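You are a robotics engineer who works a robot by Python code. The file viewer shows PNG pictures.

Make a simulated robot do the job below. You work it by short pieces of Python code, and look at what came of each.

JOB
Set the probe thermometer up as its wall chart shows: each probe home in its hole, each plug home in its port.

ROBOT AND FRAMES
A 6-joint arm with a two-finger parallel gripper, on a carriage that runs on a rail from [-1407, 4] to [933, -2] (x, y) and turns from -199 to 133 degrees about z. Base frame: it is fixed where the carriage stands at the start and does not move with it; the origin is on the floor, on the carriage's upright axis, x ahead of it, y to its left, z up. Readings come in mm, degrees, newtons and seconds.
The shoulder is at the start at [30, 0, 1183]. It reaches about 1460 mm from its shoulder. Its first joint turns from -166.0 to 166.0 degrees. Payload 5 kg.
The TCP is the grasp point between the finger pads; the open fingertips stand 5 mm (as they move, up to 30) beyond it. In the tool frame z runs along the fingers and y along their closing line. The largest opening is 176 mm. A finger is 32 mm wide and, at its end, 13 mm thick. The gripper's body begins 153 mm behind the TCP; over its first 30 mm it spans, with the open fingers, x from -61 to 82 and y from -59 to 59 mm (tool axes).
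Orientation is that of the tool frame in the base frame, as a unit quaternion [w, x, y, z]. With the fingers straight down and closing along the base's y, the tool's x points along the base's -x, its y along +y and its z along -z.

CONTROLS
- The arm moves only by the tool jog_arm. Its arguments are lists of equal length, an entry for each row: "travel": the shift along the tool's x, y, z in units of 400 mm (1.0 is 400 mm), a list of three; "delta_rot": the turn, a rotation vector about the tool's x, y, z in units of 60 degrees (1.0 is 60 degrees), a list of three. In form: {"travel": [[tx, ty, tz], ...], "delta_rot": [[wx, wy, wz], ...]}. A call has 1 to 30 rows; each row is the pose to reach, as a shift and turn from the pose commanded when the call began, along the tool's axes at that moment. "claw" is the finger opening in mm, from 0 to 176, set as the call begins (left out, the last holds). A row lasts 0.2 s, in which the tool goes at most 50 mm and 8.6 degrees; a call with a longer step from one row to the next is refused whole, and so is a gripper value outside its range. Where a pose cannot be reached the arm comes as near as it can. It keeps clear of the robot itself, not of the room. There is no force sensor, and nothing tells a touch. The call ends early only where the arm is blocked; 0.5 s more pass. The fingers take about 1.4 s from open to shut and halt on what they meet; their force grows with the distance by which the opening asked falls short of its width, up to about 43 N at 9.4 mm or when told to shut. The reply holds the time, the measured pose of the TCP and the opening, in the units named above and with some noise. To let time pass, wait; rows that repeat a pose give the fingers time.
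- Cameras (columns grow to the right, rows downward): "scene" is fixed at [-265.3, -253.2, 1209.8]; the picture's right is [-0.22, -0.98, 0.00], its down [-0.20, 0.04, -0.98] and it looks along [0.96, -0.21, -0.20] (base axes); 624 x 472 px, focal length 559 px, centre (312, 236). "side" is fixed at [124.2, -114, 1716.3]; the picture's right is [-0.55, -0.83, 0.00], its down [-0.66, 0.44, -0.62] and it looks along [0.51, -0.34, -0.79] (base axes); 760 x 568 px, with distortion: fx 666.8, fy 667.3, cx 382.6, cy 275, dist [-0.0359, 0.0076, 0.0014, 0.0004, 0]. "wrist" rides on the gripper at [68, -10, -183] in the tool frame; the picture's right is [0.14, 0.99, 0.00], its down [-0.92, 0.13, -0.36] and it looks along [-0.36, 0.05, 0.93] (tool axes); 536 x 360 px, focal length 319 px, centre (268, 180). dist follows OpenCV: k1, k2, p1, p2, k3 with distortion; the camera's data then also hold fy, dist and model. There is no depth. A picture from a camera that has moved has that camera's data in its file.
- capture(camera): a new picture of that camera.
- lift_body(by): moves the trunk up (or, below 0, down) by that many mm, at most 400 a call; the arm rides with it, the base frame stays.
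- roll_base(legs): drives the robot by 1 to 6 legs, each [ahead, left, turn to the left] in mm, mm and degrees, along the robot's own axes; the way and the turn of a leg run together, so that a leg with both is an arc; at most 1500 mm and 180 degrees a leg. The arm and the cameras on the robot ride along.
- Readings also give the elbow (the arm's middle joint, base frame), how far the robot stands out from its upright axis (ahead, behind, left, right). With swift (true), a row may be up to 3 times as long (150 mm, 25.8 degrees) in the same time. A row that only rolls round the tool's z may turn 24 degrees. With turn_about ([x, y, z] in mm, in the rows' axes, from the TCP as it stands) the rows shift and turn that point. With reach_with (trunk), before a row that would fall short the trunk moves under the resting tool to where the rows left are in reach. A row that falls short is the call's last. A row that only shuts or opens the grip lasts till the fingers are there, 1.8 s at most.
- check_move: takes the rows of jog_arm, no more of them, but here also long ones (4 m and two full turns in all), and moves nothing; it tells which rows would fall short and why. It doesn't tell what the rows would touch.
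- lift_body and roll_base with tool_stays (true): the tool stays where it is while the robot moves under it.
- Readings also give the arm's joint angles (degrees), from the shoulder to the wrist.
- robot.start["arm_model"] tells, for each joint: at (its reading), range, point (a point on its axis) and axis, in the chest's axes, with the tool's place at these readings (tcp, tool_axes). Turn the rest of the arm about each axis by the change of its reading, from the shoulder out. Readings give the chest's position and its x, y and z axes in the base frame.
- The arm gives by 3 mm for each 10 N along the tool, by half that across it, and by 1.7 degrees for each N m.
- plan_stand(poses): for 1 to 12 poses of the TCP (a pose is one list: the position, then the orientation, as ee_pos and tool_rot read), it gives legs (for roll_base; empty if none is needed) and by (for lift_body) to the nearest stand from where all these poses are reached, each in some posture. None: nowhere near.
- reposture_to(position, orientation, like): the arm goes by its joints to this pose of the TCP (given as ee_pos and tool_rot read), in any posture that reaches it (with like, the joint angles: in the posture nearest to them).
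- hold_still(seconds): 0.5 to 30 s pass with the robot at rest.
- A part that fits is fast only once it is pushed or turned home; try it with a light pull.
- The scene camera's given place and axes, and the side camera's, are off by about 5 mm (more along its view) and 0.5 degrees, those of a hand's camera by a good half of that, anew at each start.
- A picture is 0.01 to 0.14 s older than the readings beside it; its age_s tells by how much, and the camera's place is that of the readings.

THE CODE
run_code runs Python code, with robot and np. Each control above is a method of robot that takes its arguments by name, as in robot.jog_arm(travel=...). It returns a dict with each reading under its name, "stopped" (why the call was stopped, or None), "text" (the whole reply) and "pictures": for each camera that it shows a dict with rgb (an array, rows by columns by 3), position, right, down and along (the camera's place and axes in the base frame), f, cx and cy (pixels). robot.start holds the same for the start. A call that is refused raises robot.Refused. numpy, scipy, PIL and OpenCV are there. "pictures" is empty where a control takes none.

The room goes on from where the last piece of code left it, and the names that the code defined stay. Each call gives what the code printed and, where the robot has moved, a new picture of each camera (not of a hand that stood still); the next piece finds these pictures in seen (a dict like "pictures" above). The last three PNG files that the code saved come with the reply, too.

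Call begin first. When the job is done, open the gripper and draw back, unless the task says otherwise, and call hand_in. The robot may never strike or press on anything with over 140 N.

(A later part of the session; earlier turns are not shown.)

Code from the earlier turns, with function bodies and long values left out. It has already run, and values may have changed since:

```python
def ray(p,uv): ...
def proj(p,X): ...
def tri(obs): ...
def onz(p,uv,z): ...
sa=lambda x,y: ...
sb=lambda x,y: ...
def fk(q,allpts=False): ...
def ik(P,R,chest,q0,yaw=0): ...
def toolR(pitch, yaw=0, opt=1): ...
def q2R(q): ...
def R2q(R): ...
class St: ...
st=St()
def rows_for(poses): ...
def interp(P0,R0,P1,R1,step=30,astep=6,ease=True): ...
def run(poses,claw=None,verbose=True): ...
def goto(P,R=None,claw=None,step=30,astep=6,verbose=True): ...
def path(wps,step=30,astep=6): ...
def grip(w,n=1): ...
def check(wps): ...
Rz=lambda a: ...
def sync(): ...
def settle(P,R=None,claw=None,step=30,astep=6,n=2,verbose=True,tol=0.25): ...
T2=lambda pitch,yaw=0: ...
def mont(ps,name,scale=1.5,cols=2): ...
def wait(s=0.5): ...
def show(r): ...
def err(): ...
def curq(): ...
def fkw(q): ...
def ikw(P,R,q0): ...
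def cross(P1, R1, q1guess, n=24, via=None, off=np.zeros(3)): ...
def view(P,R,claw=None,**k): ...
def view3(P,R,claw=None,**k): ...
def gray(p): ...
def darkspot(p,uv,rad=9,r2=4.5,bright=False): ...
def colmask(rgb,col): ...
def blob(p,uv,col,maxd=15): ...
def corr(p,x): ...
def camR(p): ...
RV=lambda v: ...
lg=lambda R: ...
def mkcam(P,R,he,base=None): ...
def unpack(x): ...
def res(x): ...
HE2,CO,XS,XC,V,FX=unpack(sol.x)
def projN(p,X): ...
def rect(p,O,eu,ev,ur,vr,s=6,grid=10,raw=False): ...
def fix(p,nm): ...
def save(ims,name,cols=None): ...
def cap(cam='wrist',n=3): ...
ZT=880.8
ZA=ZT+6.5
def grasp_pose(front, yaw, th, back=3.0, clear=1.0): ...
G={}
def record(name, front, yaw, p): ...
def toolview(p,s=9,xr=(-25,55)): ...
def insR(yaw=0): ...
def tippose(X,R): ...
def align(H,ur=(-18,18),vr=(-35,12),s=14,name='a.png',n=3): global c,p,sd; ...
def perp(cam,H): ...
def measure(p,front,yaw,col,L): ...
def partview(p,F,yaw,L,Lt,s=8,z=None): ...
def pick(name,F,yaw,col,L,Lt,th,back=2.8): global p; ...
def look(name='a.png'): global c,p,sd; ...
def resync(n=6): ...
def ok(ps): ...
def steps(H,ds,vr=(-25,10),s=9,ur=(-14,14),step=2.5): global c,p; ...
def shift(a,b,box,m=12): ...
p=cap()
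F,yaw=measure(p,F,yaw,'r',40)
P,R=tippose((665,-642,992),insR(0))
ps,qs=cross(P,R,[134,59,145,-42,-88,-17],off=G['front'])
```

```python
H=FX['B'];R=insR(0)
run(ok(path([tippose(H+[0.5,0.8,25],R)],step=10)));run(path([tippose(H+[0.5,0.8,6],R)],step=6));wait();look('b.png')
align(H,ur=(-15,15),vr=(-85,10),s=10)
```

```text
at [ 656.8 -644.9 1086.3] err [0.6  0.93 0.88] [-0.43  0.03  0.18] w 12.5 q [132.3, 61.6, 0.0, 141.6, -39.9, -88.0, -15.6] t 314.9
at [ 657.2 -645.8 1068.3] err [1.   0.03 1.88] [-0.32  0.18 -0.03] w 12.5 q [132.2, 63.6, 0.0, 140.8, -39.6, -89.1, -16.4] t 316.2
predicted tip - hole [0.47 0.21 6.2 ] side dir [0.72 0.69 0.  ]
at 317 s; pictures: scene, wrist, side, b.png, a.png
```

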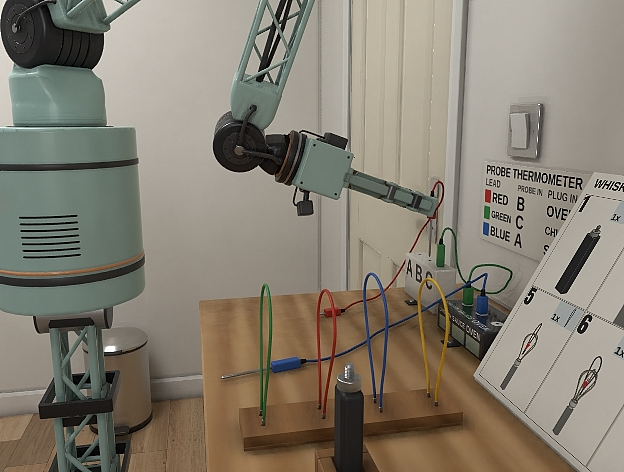

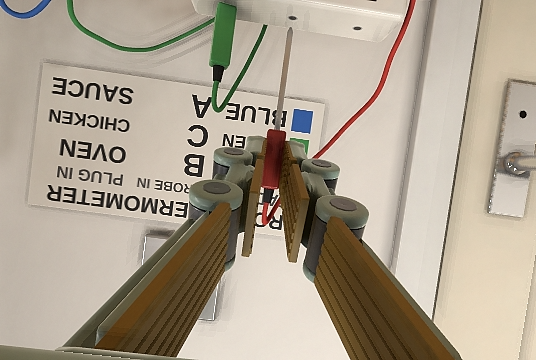

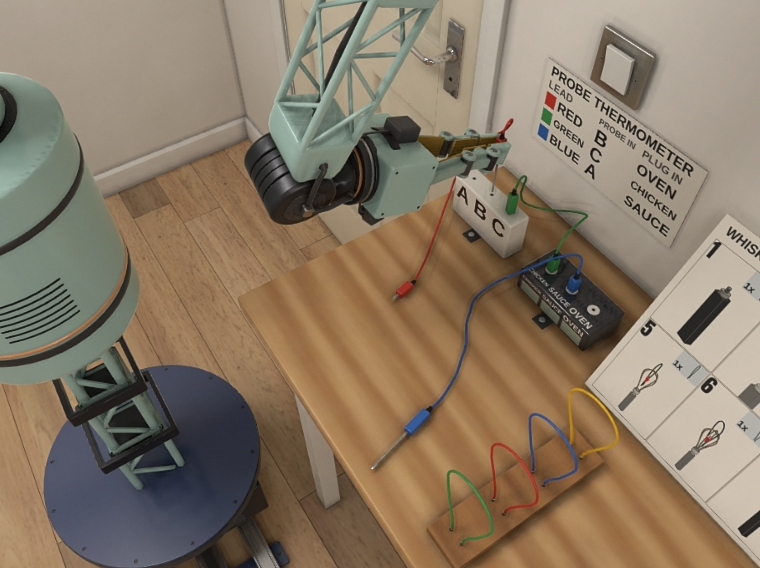

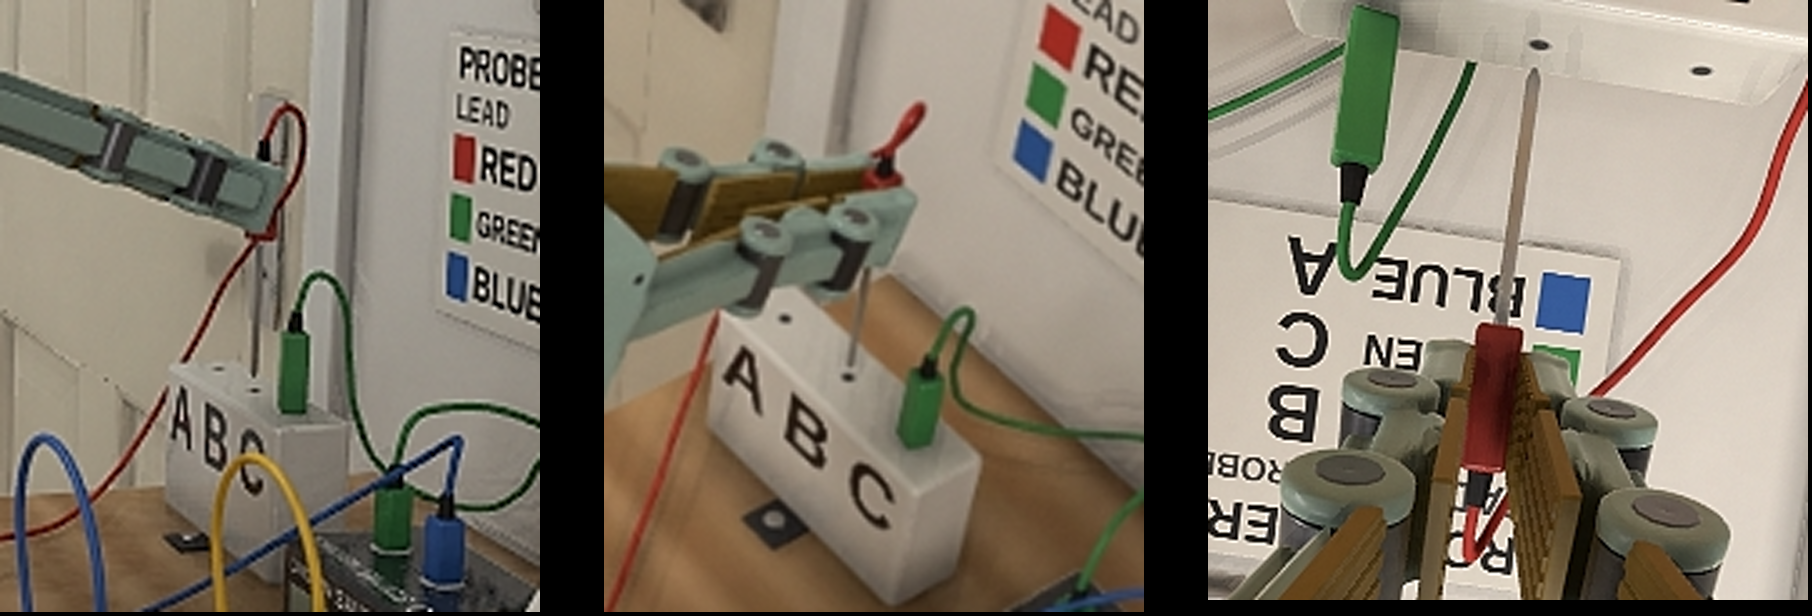

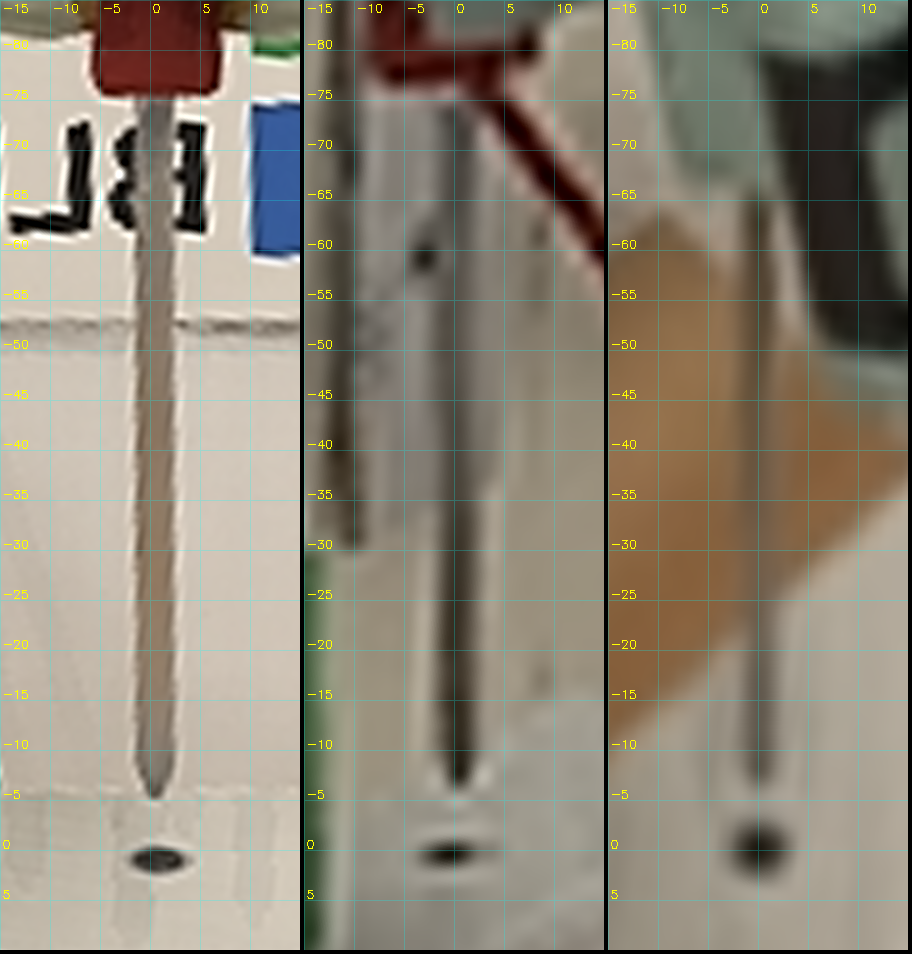

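```python
steps(H,[np.array([0.4,-0.7,-4]),-3,-4,-5,-6,-8,-8,-8],vr=(-80,8),s=6,ur=(-16,16),step=3)
```

```text
cmd -4.0 true -4.06  side 1.07 read [-0.6  -0.57  0.38] [-0.21  0.16  0.09] 12.5
cmd -7.0 true -6.87  side -0.09 read [0.2  0.13 0.18] [-0.21  0.16  0.09] 12.5
cmd -11.0 true -12.01  side 0.53 read [-0.4   0.23  0.28] [-0.21  0.16  0.09] 12.5
cmd -16.0 true -16.37  side 0.03 read [-0.2   0.33 -0.02] [-0.19  0.13 -0.39] 12.5
cmd -22.0 true -22.84  side -0.16 read [ 0.2   1.03 -0.12] [-0.32  0.09 -0.16] 12.5
cmd -30.0 true -29.49  side -0.31 read [-0.2   0.93  0.28] [-0.45  0.09 -0.16] 12.5
cmd -38.0 true -37.41  side -0.47 read [-0.6  -0.07  0.98] [-0.5   0.04 -0.23] 12.5
cmd -46.0 true -43.86  side -0.75 read [-0.4   0.73  2.38] [-0.5   0.04 -0.23] 12.5
at 329 s; pictures: scene, wrist, side, a.png
```

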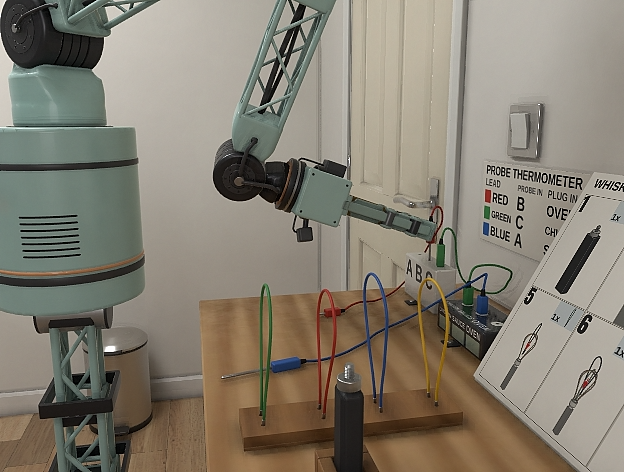

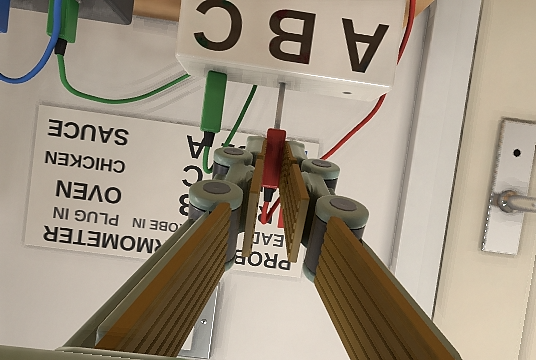

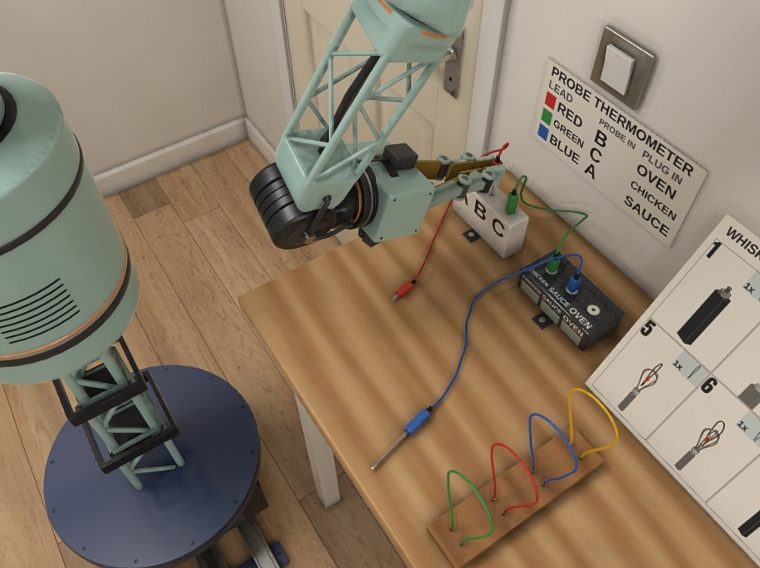

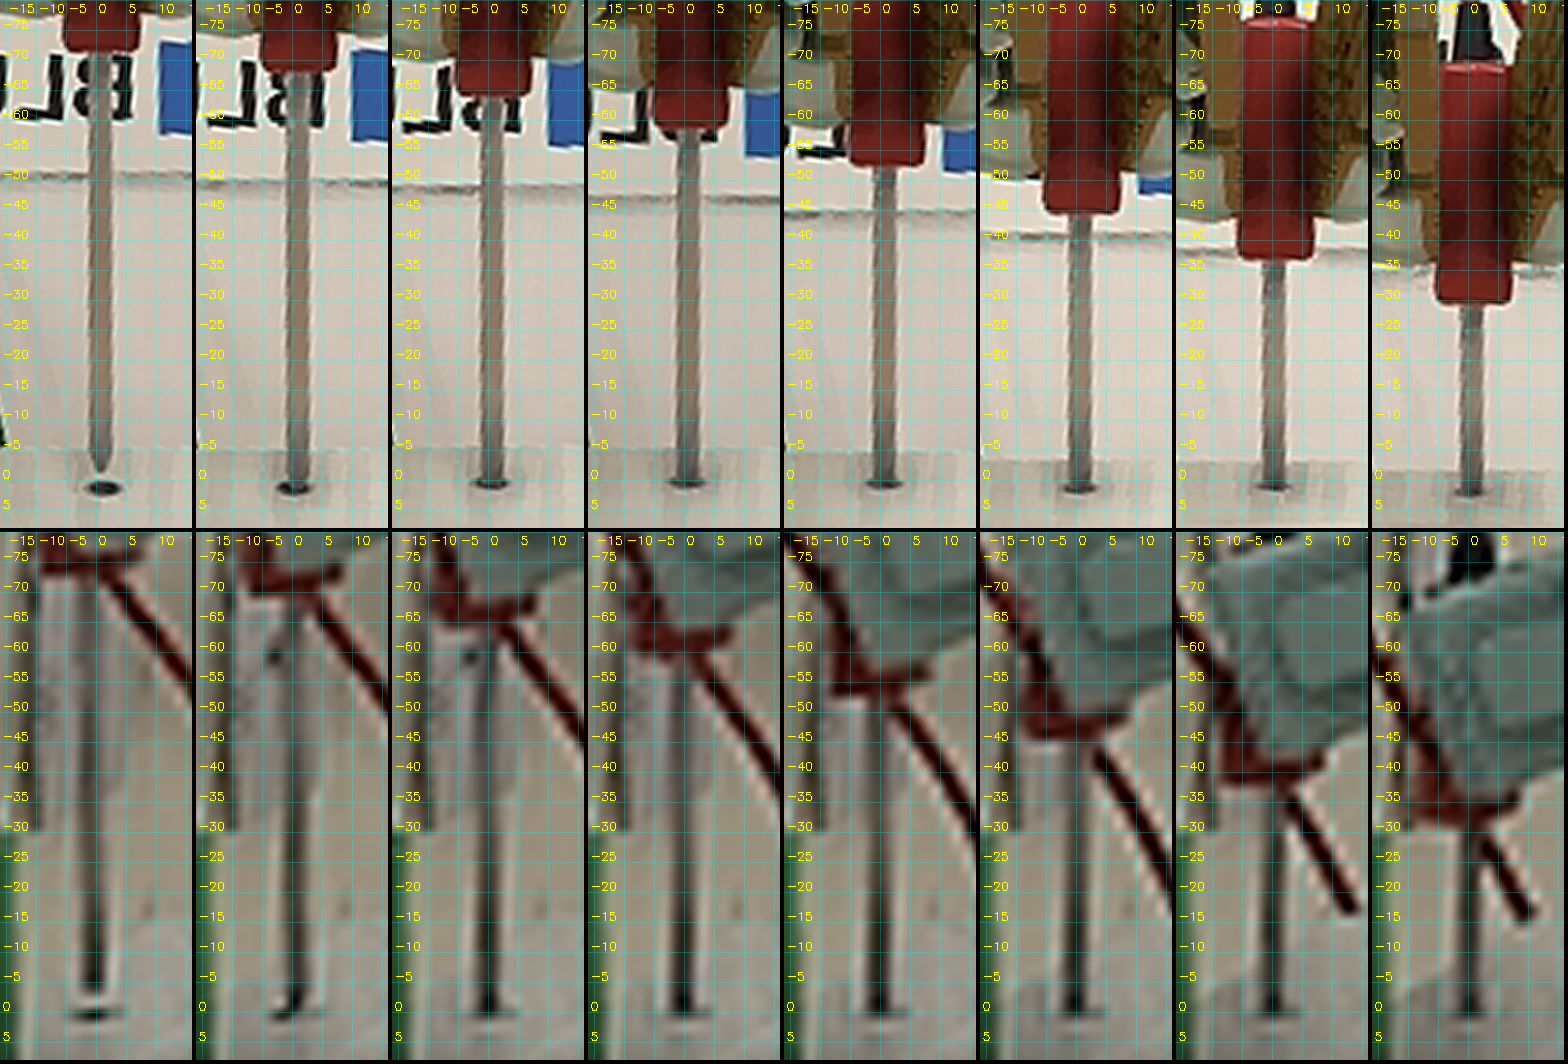

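```python
steps(H,[-8,-8,-8,-5,-3,-2,-1.5,-0.8],vr=(-30,8),s=8,ur=(-14,14),step=3)
```

```text
cmd -8.0 true -7.89  side 0.38 read [0.   0.53 2.68] [-0.55  0.09 -0.16] 12.5
cmd -16.0 true -15.70  side 0.41 read [-0.7   0.83  3.78] [-0.5  0.   0. ] 12.5
cmd -24.0 true -23.65  side 0.14 read [-1.6   0.63  3.38] [-0.5  0.  -0. ] 12.5
cmd -29.0 true -29.51  side 0.10 read [-1.5  -0.27  1.98] [-0.5   0.13 -0.09] 12.5
cmd -32.0 true -32.07  side 0.18 read [-0.5   1.53  1.18] [-0.5   0.04 -0.23] 12.5
cmd -34.0 true -32.12  side 0.21 read [-0.5   1.73  3.08] [-0.72  0.04 -0.23] 12.5
cmd -35.5 true -32.21  side 0.40 read [-0.6   1.73  4.48] [-0.84  0.15 -0.21] 12.5
cmd -36.3 true -31.96  side 0.64 read [-0.6   1.83  5.28] [-0.84  0.02 -0.11] 12.5
at 339 s; pictures: scene, wrist, side, a.png
```

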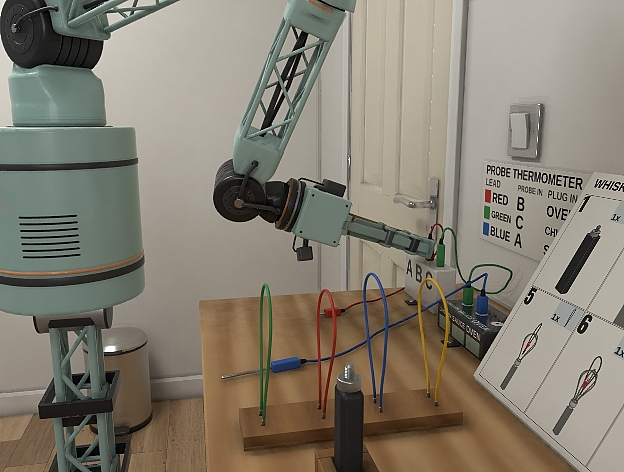

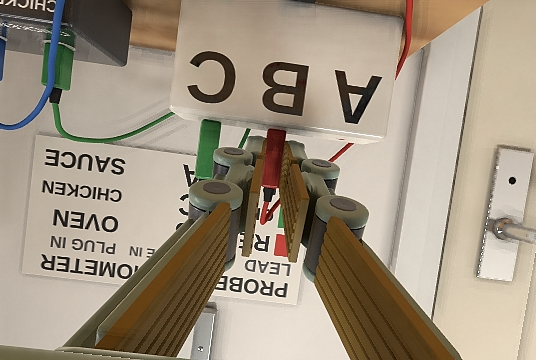

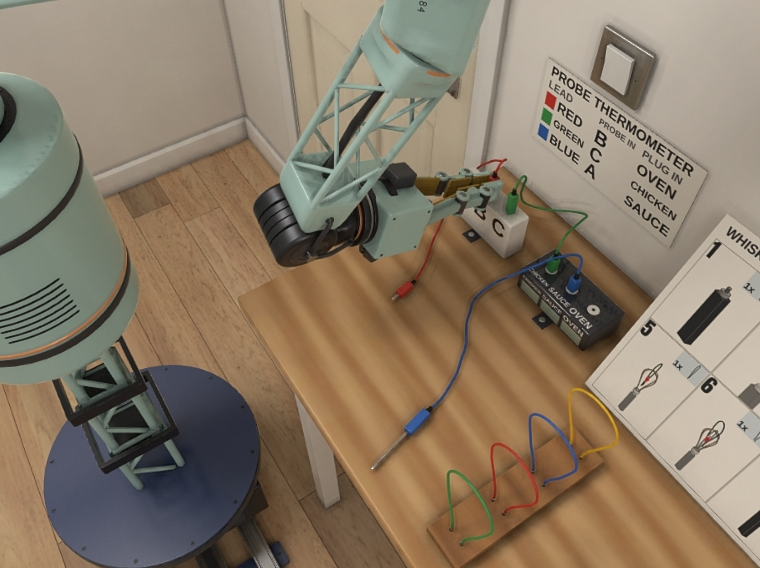

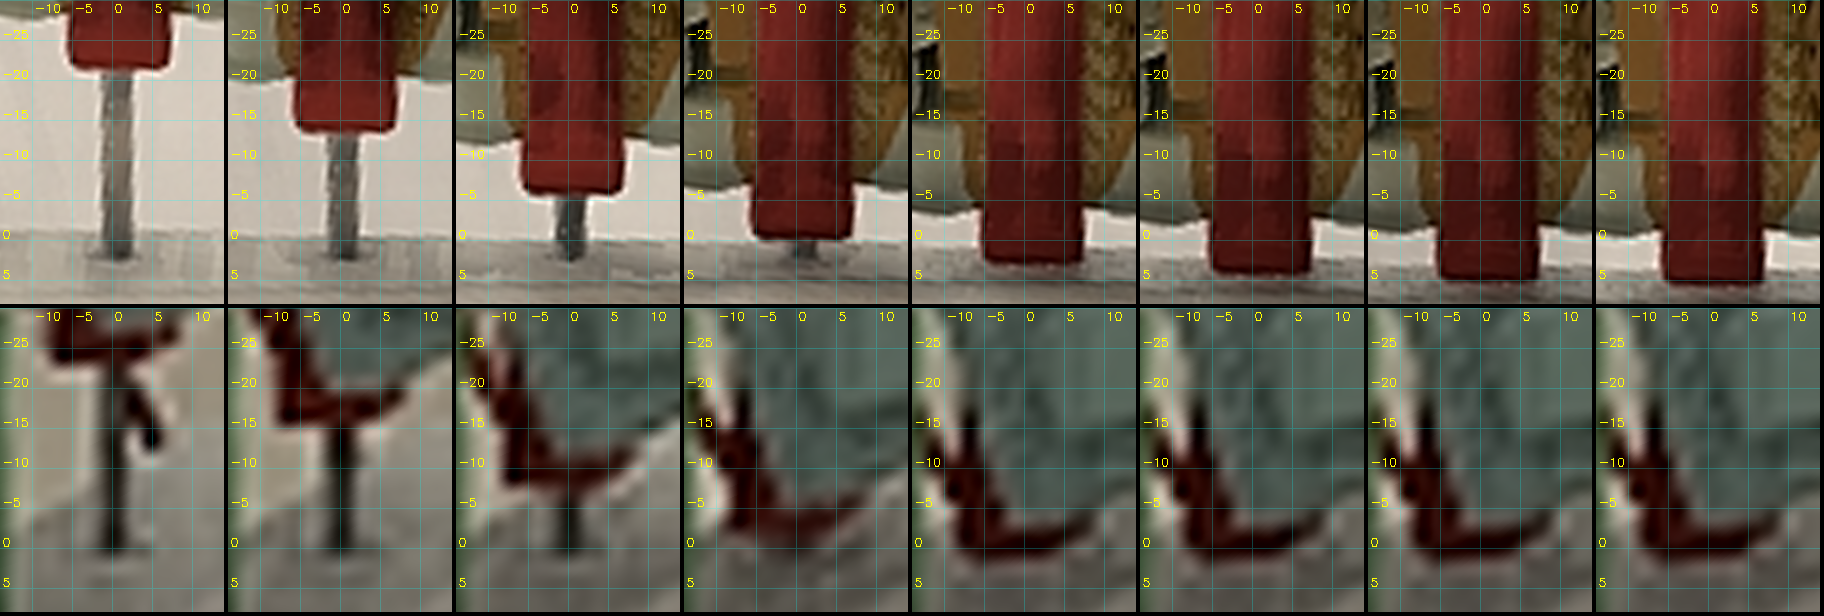

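```python
steps(H,[6.2,0.9,-4.8,3.6],s=10)
grip(24);wait()
goto(st.P+[0,32,12],step=8);wait()
p=cap();c=cap('scene')
save([rect(p,H,(1,0,0),(0,0,-1),(-65,25),(-55,12),s=10,grid=5),rect(c,H,(0,1,0),(0,0,-1),(-35,25),(-55,22),s=9,grid=5)],'b.png');print(st.last['joint angles'])
```

```text
cmd 6.2 true 0.52  side 0.86 read [-0.6   1.23 -0.62] [-0.39  0.02 -0.11] 12.5
cmd 7.1 true 0.99  side 1.38 read [-0.6   1.13 -1.52] [-0.21 -0.03 -0.18] 12.5
cmd 2.3 true 1.37  side 1.38 read [-0.6   1.53  3.08] [-0.61  0.02 -0.11] 12.5
cmd 5.9 true 1.29  side 1.87 read [-0.7   1.23 -0.32] [-0.32 -0.01 -0.29] 12.5
at [ 656.  -647.3  990.6] err [-0.6  -0.77  0.58] [-0.25  0.02 -0.11] w 23.5 q [132.0, 71.8, 0.0, 136.4, -39.4, -91.9, -18.5] t 344.1
at [ 656.9 -612.9 1003.2] err [0.3  1.63 1.18] [-0.25  0.06 -0.34] w 23.5 q [134.9, 71.8, 0.0, 139.7, -41.8, -93.6, -21.8] t 346.0
[134.9, 71.8, 0.0, 139.6, -42.0, -93.5, -21.7]
at 347 s; pictures: scene, wrist, side, a.png, b.png
```

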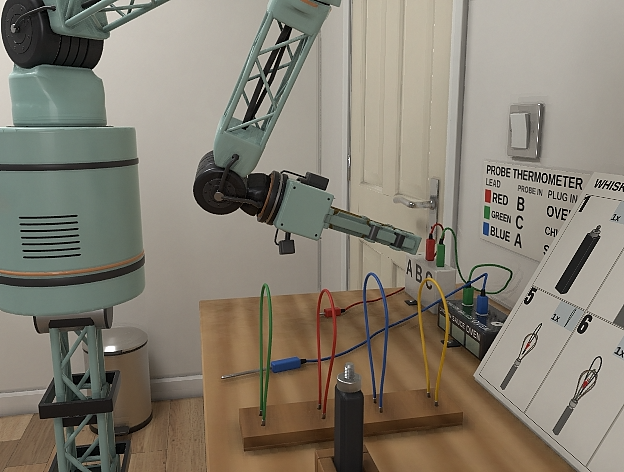

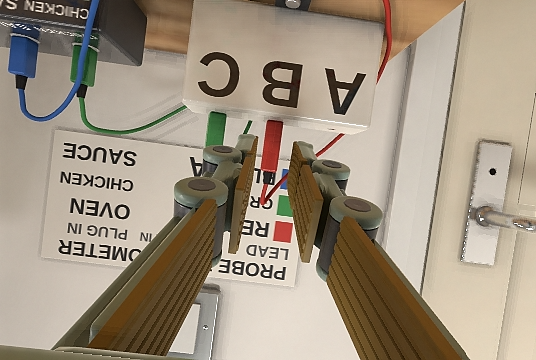

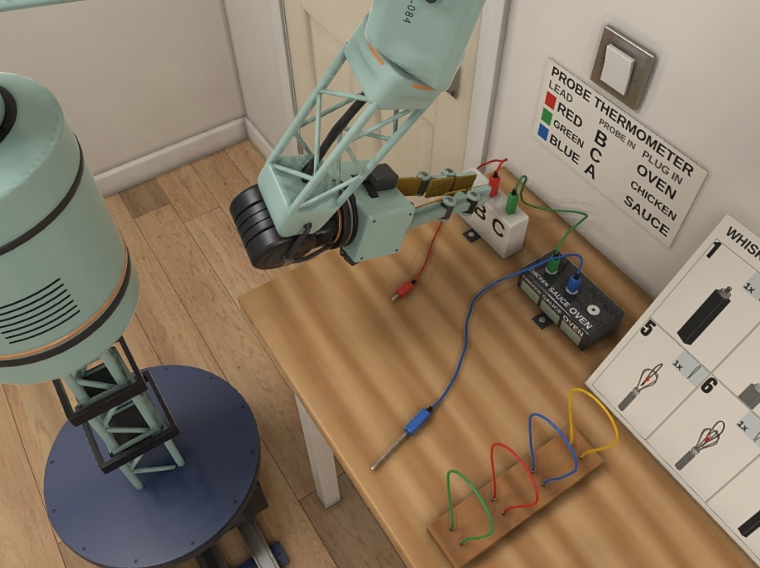

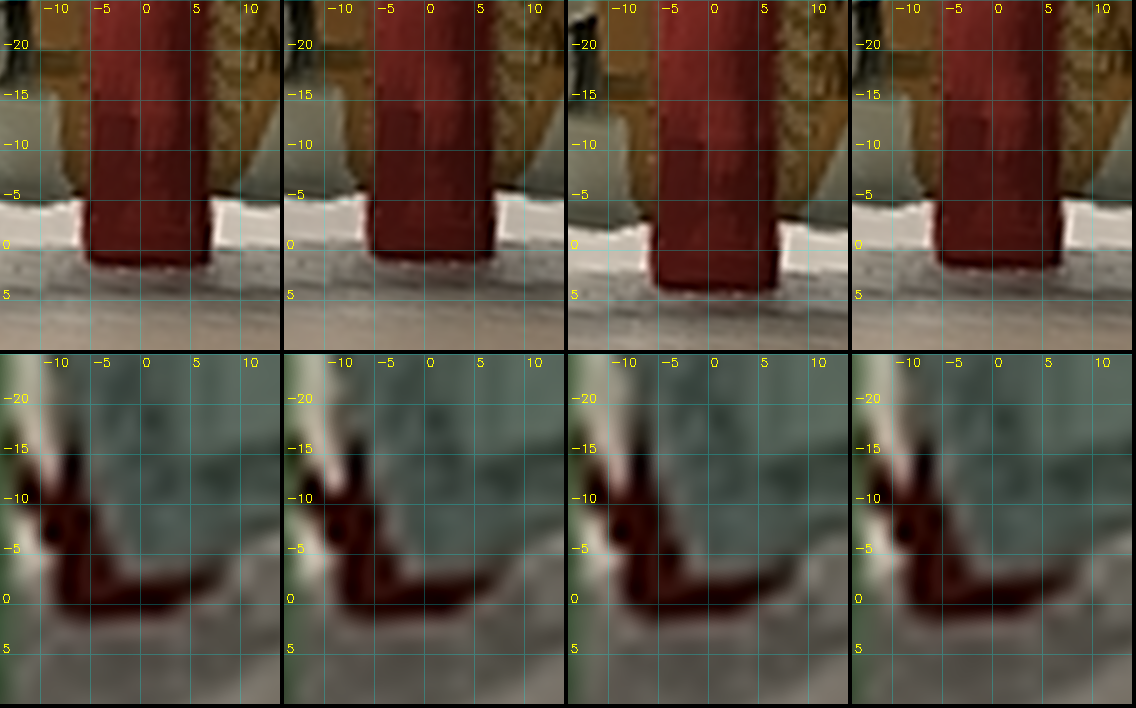

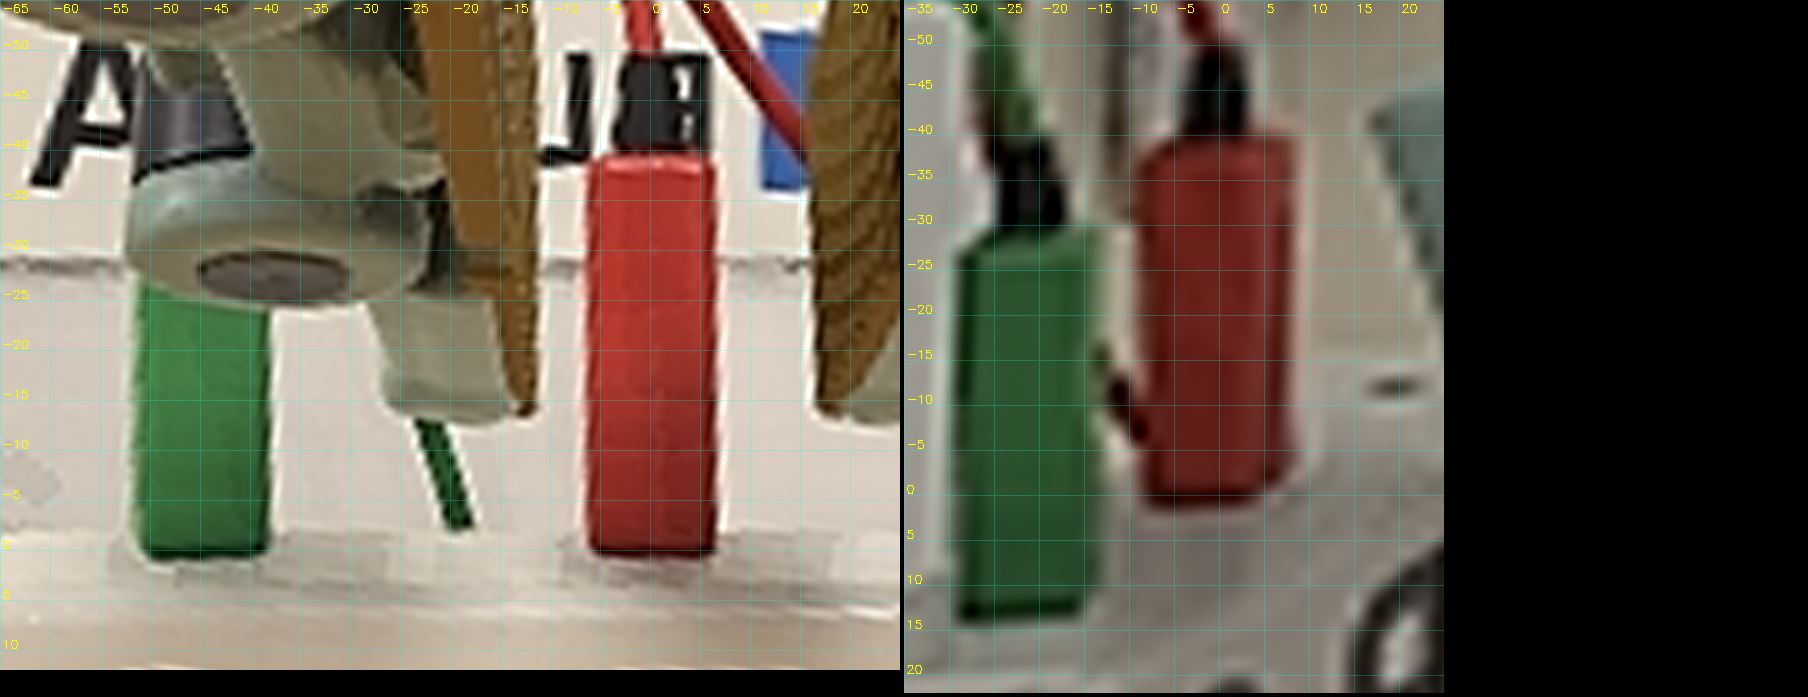

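```python
run(ok(path([(st.P+[-20,5,70],T2(62,0))],step=15)))
ps,qs=cross((670,-540,1100),T2(-5,10),[113,45,120,-15,30,-25]);print(qs[[0,4,8,12,16,20,-1]])
run(ok(ps),claw=150);wait();p=cap()
goto((690,-650,1120),T2(-5,0));wait();p2=cap()
save([rect(p,(0,0,ZT+7),(1,0,0),(0,-1,0),(560,800),(430,760),s=3.5,grid=20),rect(p2,(0,0,ZT+50),(1,0,0),(0,-1,0),(560,800),(480,810),s=3.5,grid=20)],'a.png')
```

```text
at [ 636.3 -608.3 1074.3] err [-0.3   1.23  2.28] [-0.46  0.03 -0.11] w 23.5 q [135.7, 58.1, 0.0, 142.9, -40.6, -77.9, -15.4] t 348.0
[[134.62  55.95 143.25 -39.05 -73.21 -15.84]
 [130.8   48.48 143.3  -33.57 -56.43 -18.22]
 [126.37  42.71 141.64 -28.09 -39.64 -20.6 ]
 [122.09  38.83 138.47 -22.61 -22.85 -22.99]
 [118.66  36.91 133.87 -17.13  -6.07 -25.37]
 [116.61  36.9  127.96 -11.65  10.72 -27.75]
 [116.18  38.1  122.79  -7.54  23.31 -29.54]]
at [ 668.4 -540.7 1099.1] err [-1.6 -0.7 -0.9] [-0.36 -0.06 -0.1 ] w 149.8 q [116.5, 38.0, 0.0, 122.9, -7.0, 22.8, -30.3] t 353.1
at [ 689.2 -648.9 1120.6] err [-0.8  1.1  0.6] [ 0.43 -0.1   0.32] w 149.8 q [111.3, 40.8, 0.0, 109.6, -3.5, 34.6, -19.0] t 354.8
at 355 s; pictures: scene, wrist, side, a.png
```

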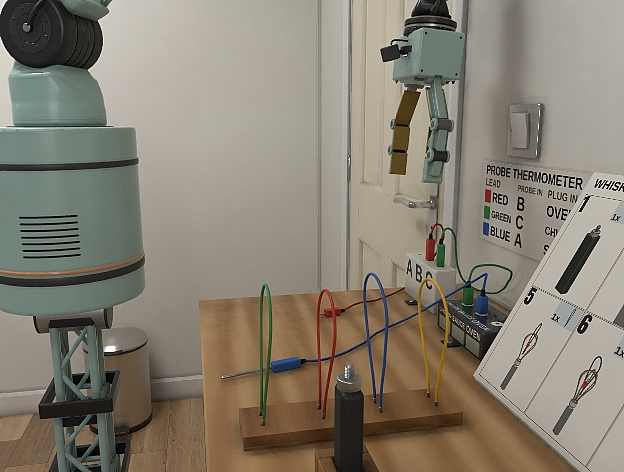

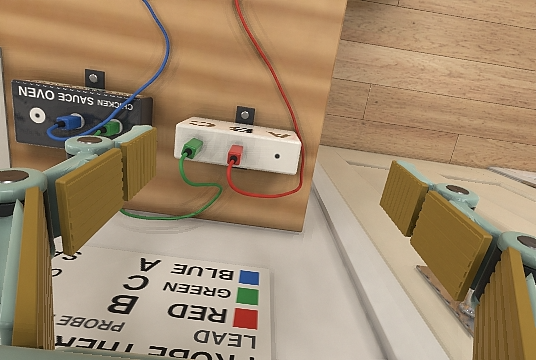

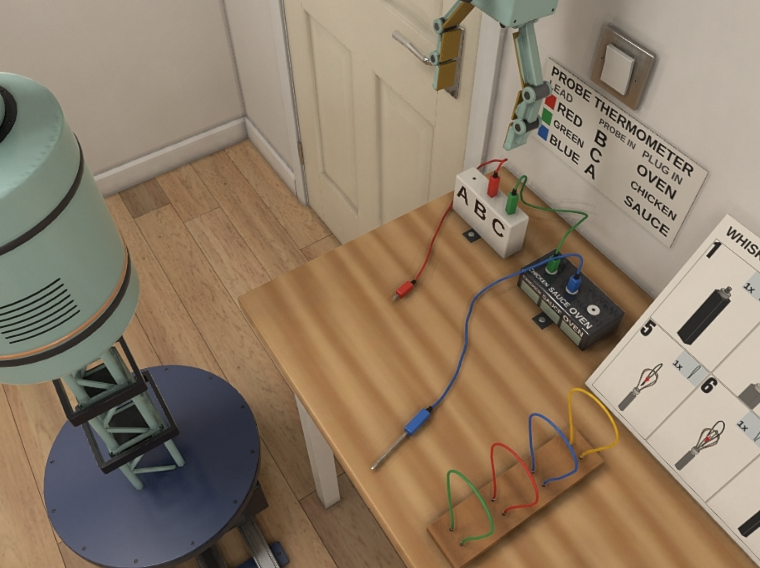

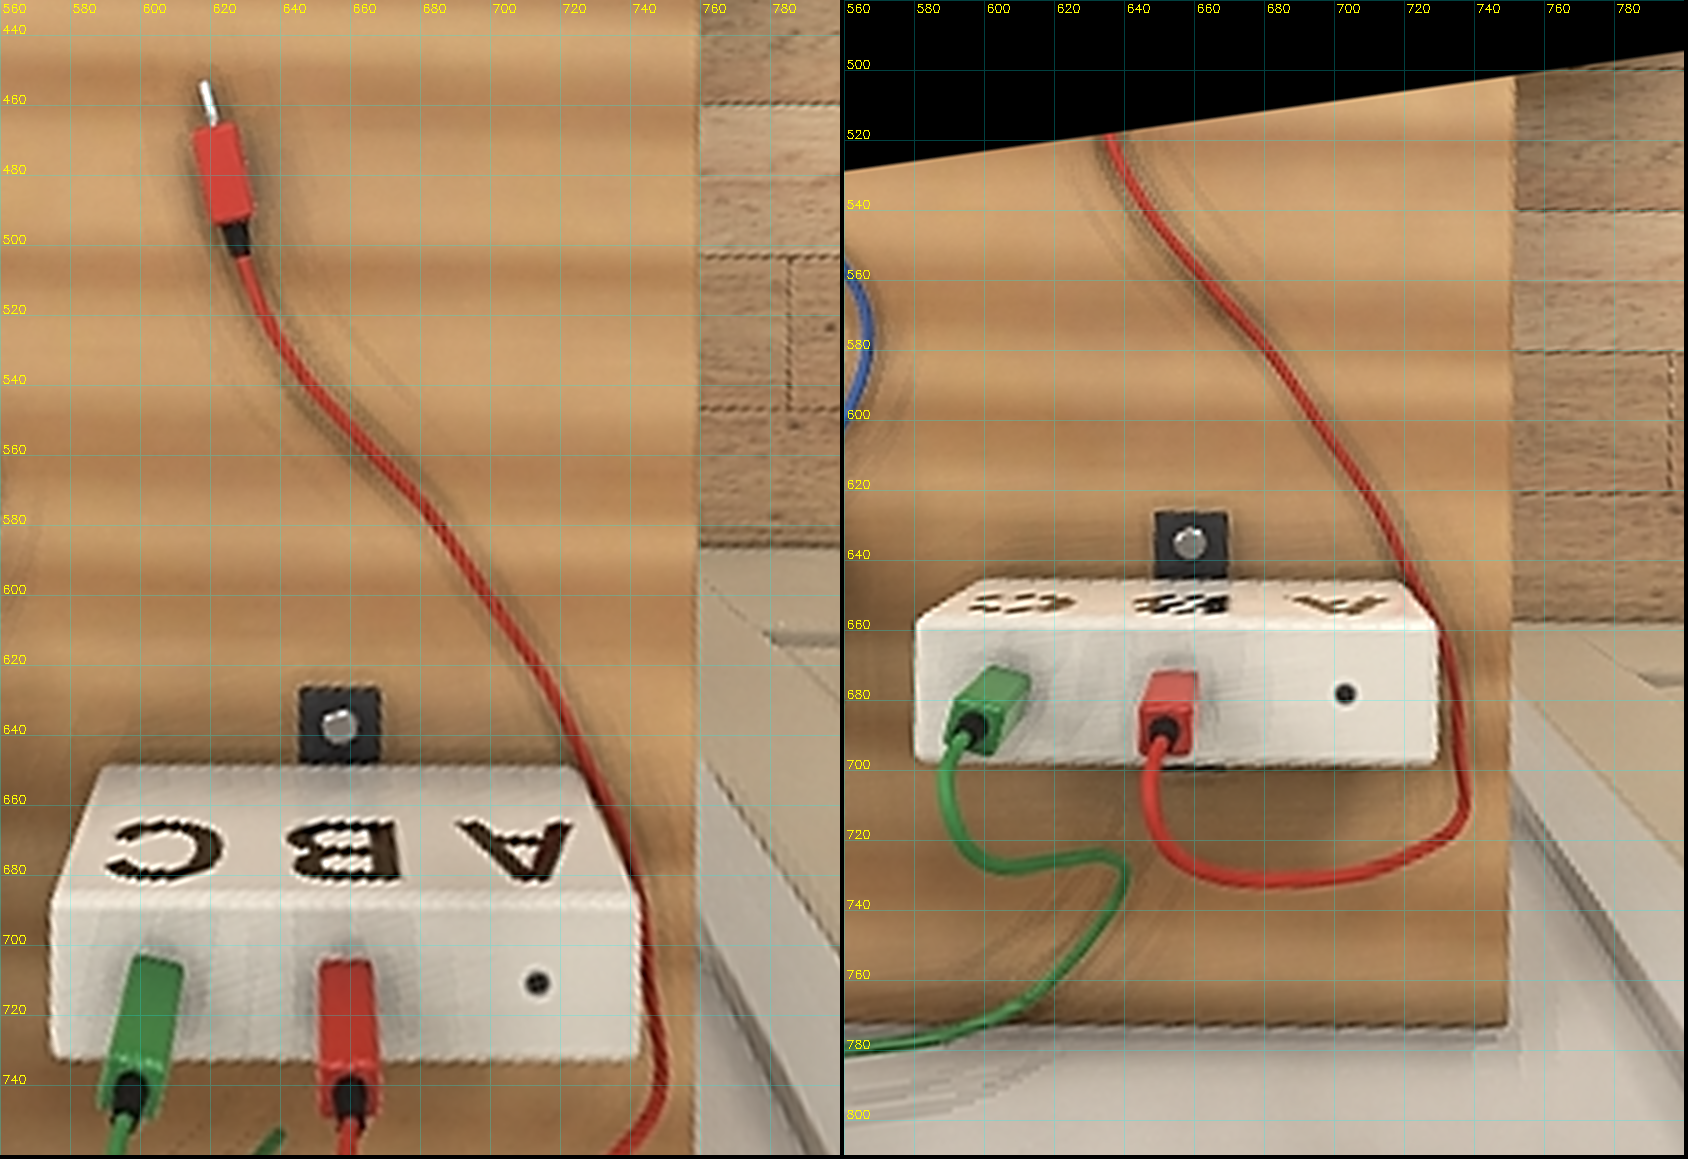

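```python
F,yaw=np.array([621.,-466.5]),13.
P,R=grasp_pose(F,yaw,16)
run(ok(path([((650,-540,1110),T2(-8,6)),(P+[0,0,110],R),(P+[0,0,28],R)],step=20)),claw=28);wait();p=cap()
F,yaw=measure(p,F,yaw,'r',28)
save([partview(p,F,yaw,28,14,10),partview(p,F,yaw,28,14,10,ZA)],'a.png')
```

```text
at [ 626.9 -491.9  938.1] err [ 0.15 -0.51 -1.1 ] [-0.29 -0.05 -0.05] w 27.8 q [118.0, 54.4, 0.0, 118.5, -29.2, 21.5, -12.8] t 359.1
front [ 620.6  -466.08  892.8 ] yaw 12.4 len 27.8 wid 12.9
at 360 s; pictures: scene, wrist, side, a.png
```

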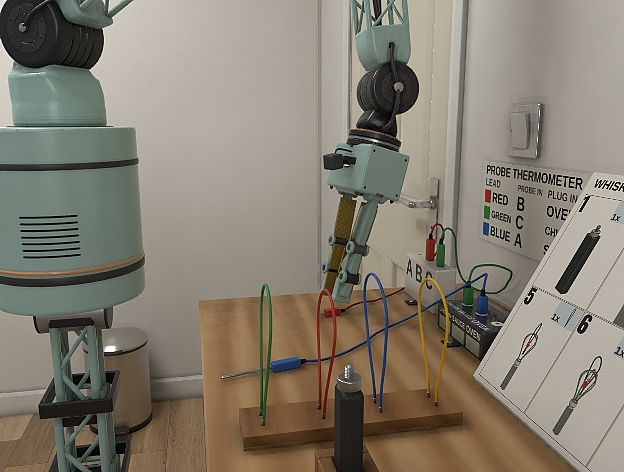

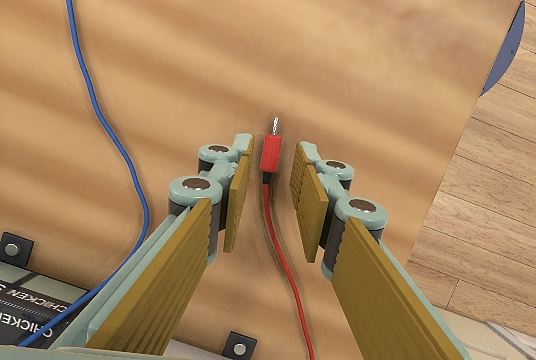

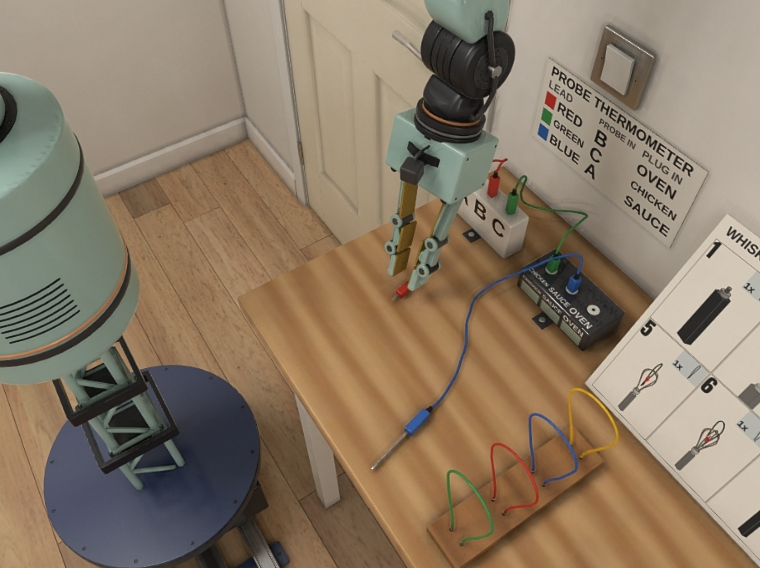

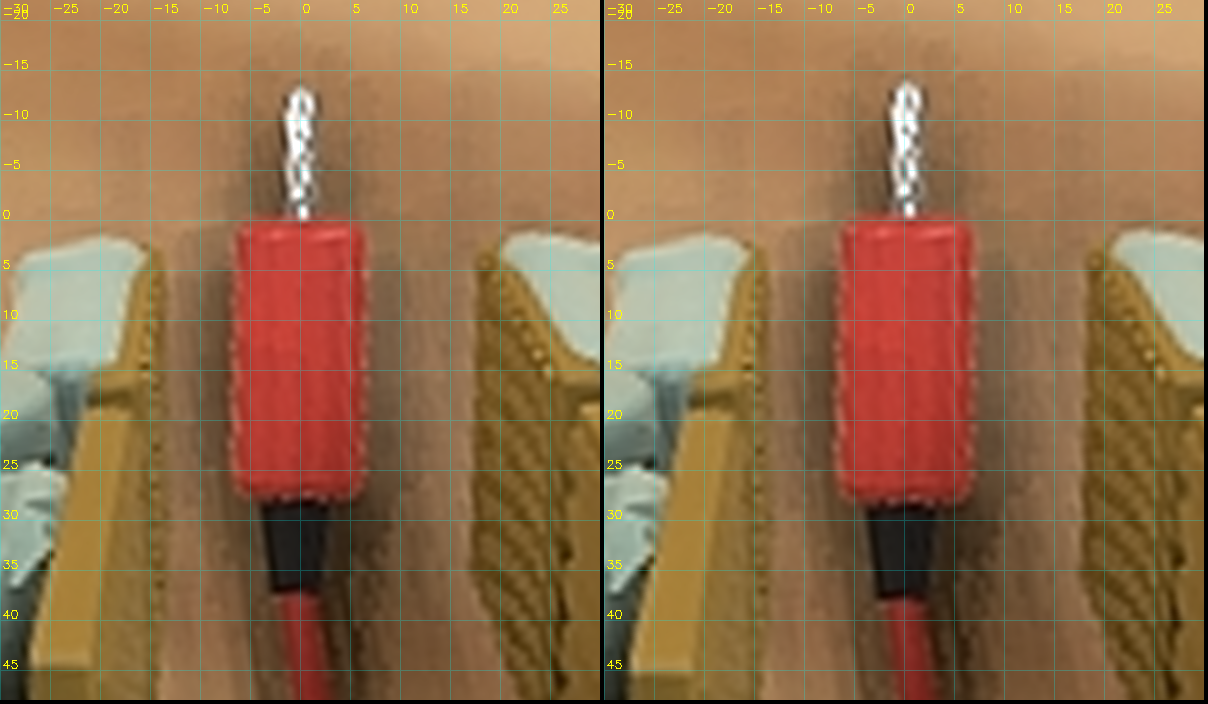

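```python
pick('rplug',F,12.4,'r',28,14,16,back=3.0)
```

```text
at [ 626.1 -492.   912.8] err [ 0.01 -0.97  1.4 ] [-0.29 -0.13 -0.04] w 27.8 q [118.1, 56.7, 0.0, 117.8, -30.9, 20.2, -10.5] t 361.0
front [ 620.49 -466.72  892.8 ] yaw 11.6 len 27.6 wid 13.6
at [ 625.3 -491.9  910.8] err [-0.79 -0.87 -0.6 ] [-0.47  0.01 -0.01] w 13.0 q [118.1, 56.8, 0.0, 117.9, -31.3, 19.9, -10.1] t 362.5
{'front': array([17.1 , -0.13, 30.59]), 'axis': array([0.96, 0.  , 0.27]), 'name': 'rplug', 'tip': array([85.13,  0.6 , 57.3 ]), 'L': 70}
at [ 624.  -492.   941.7] err [-2.09 -0.97  0.3 ] [-0.13 -0.14  0.12] w 12.8 q [118.2, 54.1, 0.0, 118.4, -28.3, 22.0, -13.5] t 364.3
at 365 s; pictures: scene, wrist, side, a.png
```

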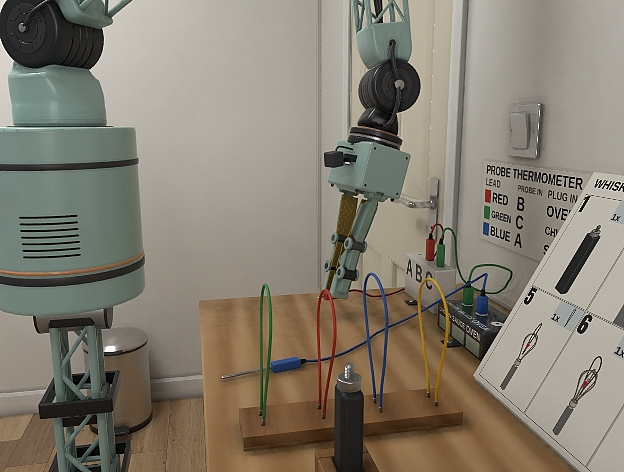

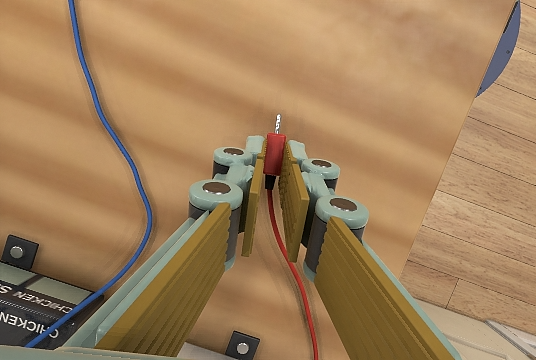

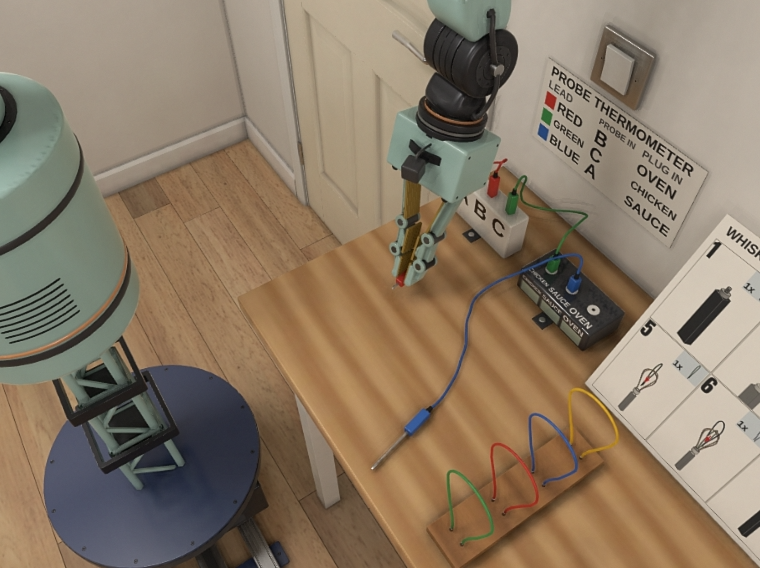

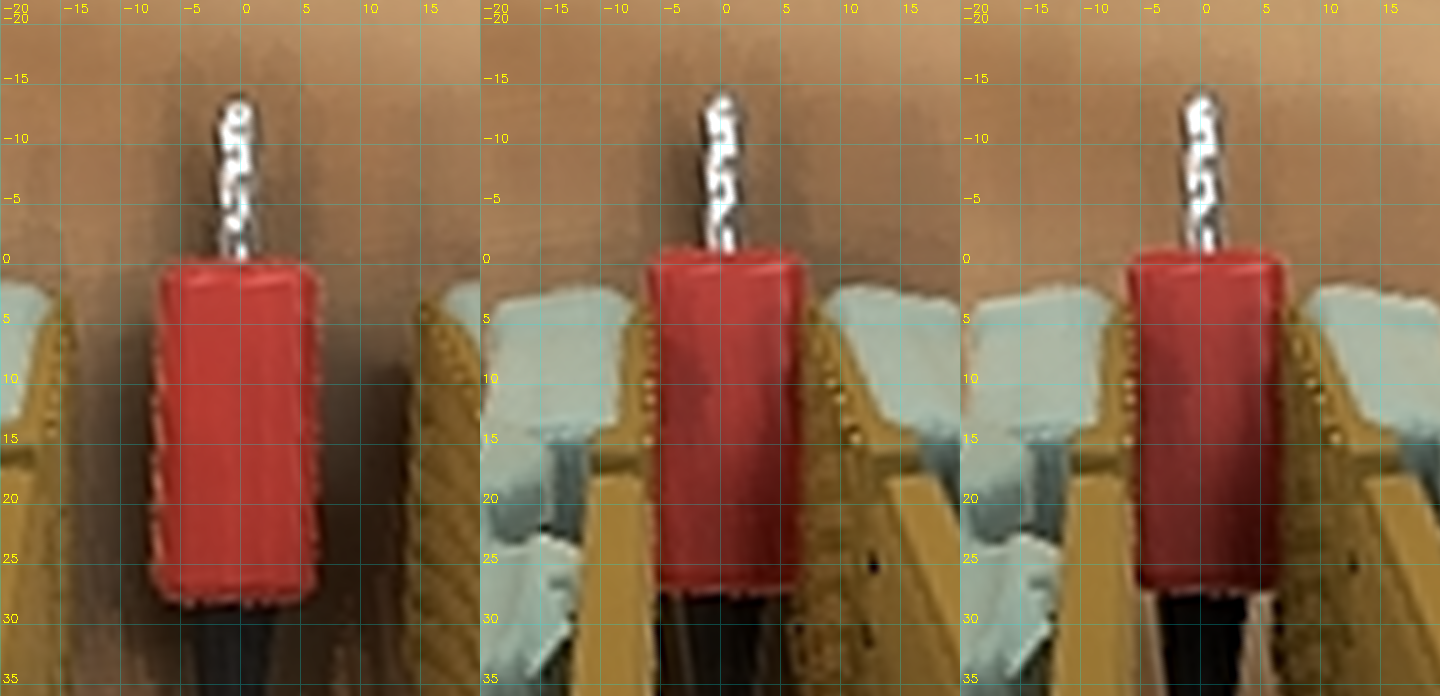

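```python
G['front']=G['front']+0.5*G['axis'];G['tip']=G['front']+14*G['axis']
run(ok(path([((690,-560,1030),T2(-12,8)),((715,-610,1140),T2(-4,4))],step=15)));wait();look('a.png')
run(ok(path([((710,-650,1230),T2(0,0))],step=15)));wait()
```

```text
at [ 716.  -610.4 1138.7] err [ 1.  -0.4 -1.3] [-0.43 -0.16  0.13] w 12.8 q [110.7, 36.6, 0.0, 116.8, -2.9, 30.0, -22.7] t 368.8
at [ 710.  -650.  1230.6] err [0.  0.  0.6] [ 0.  0. -0.] w 12.8 q [110.7, 31.0, 0.0, 111.8, 0.1, 37.2, -21.4] t 371.6
at 372 s; pictures: scene, wrist, side, a.png
```

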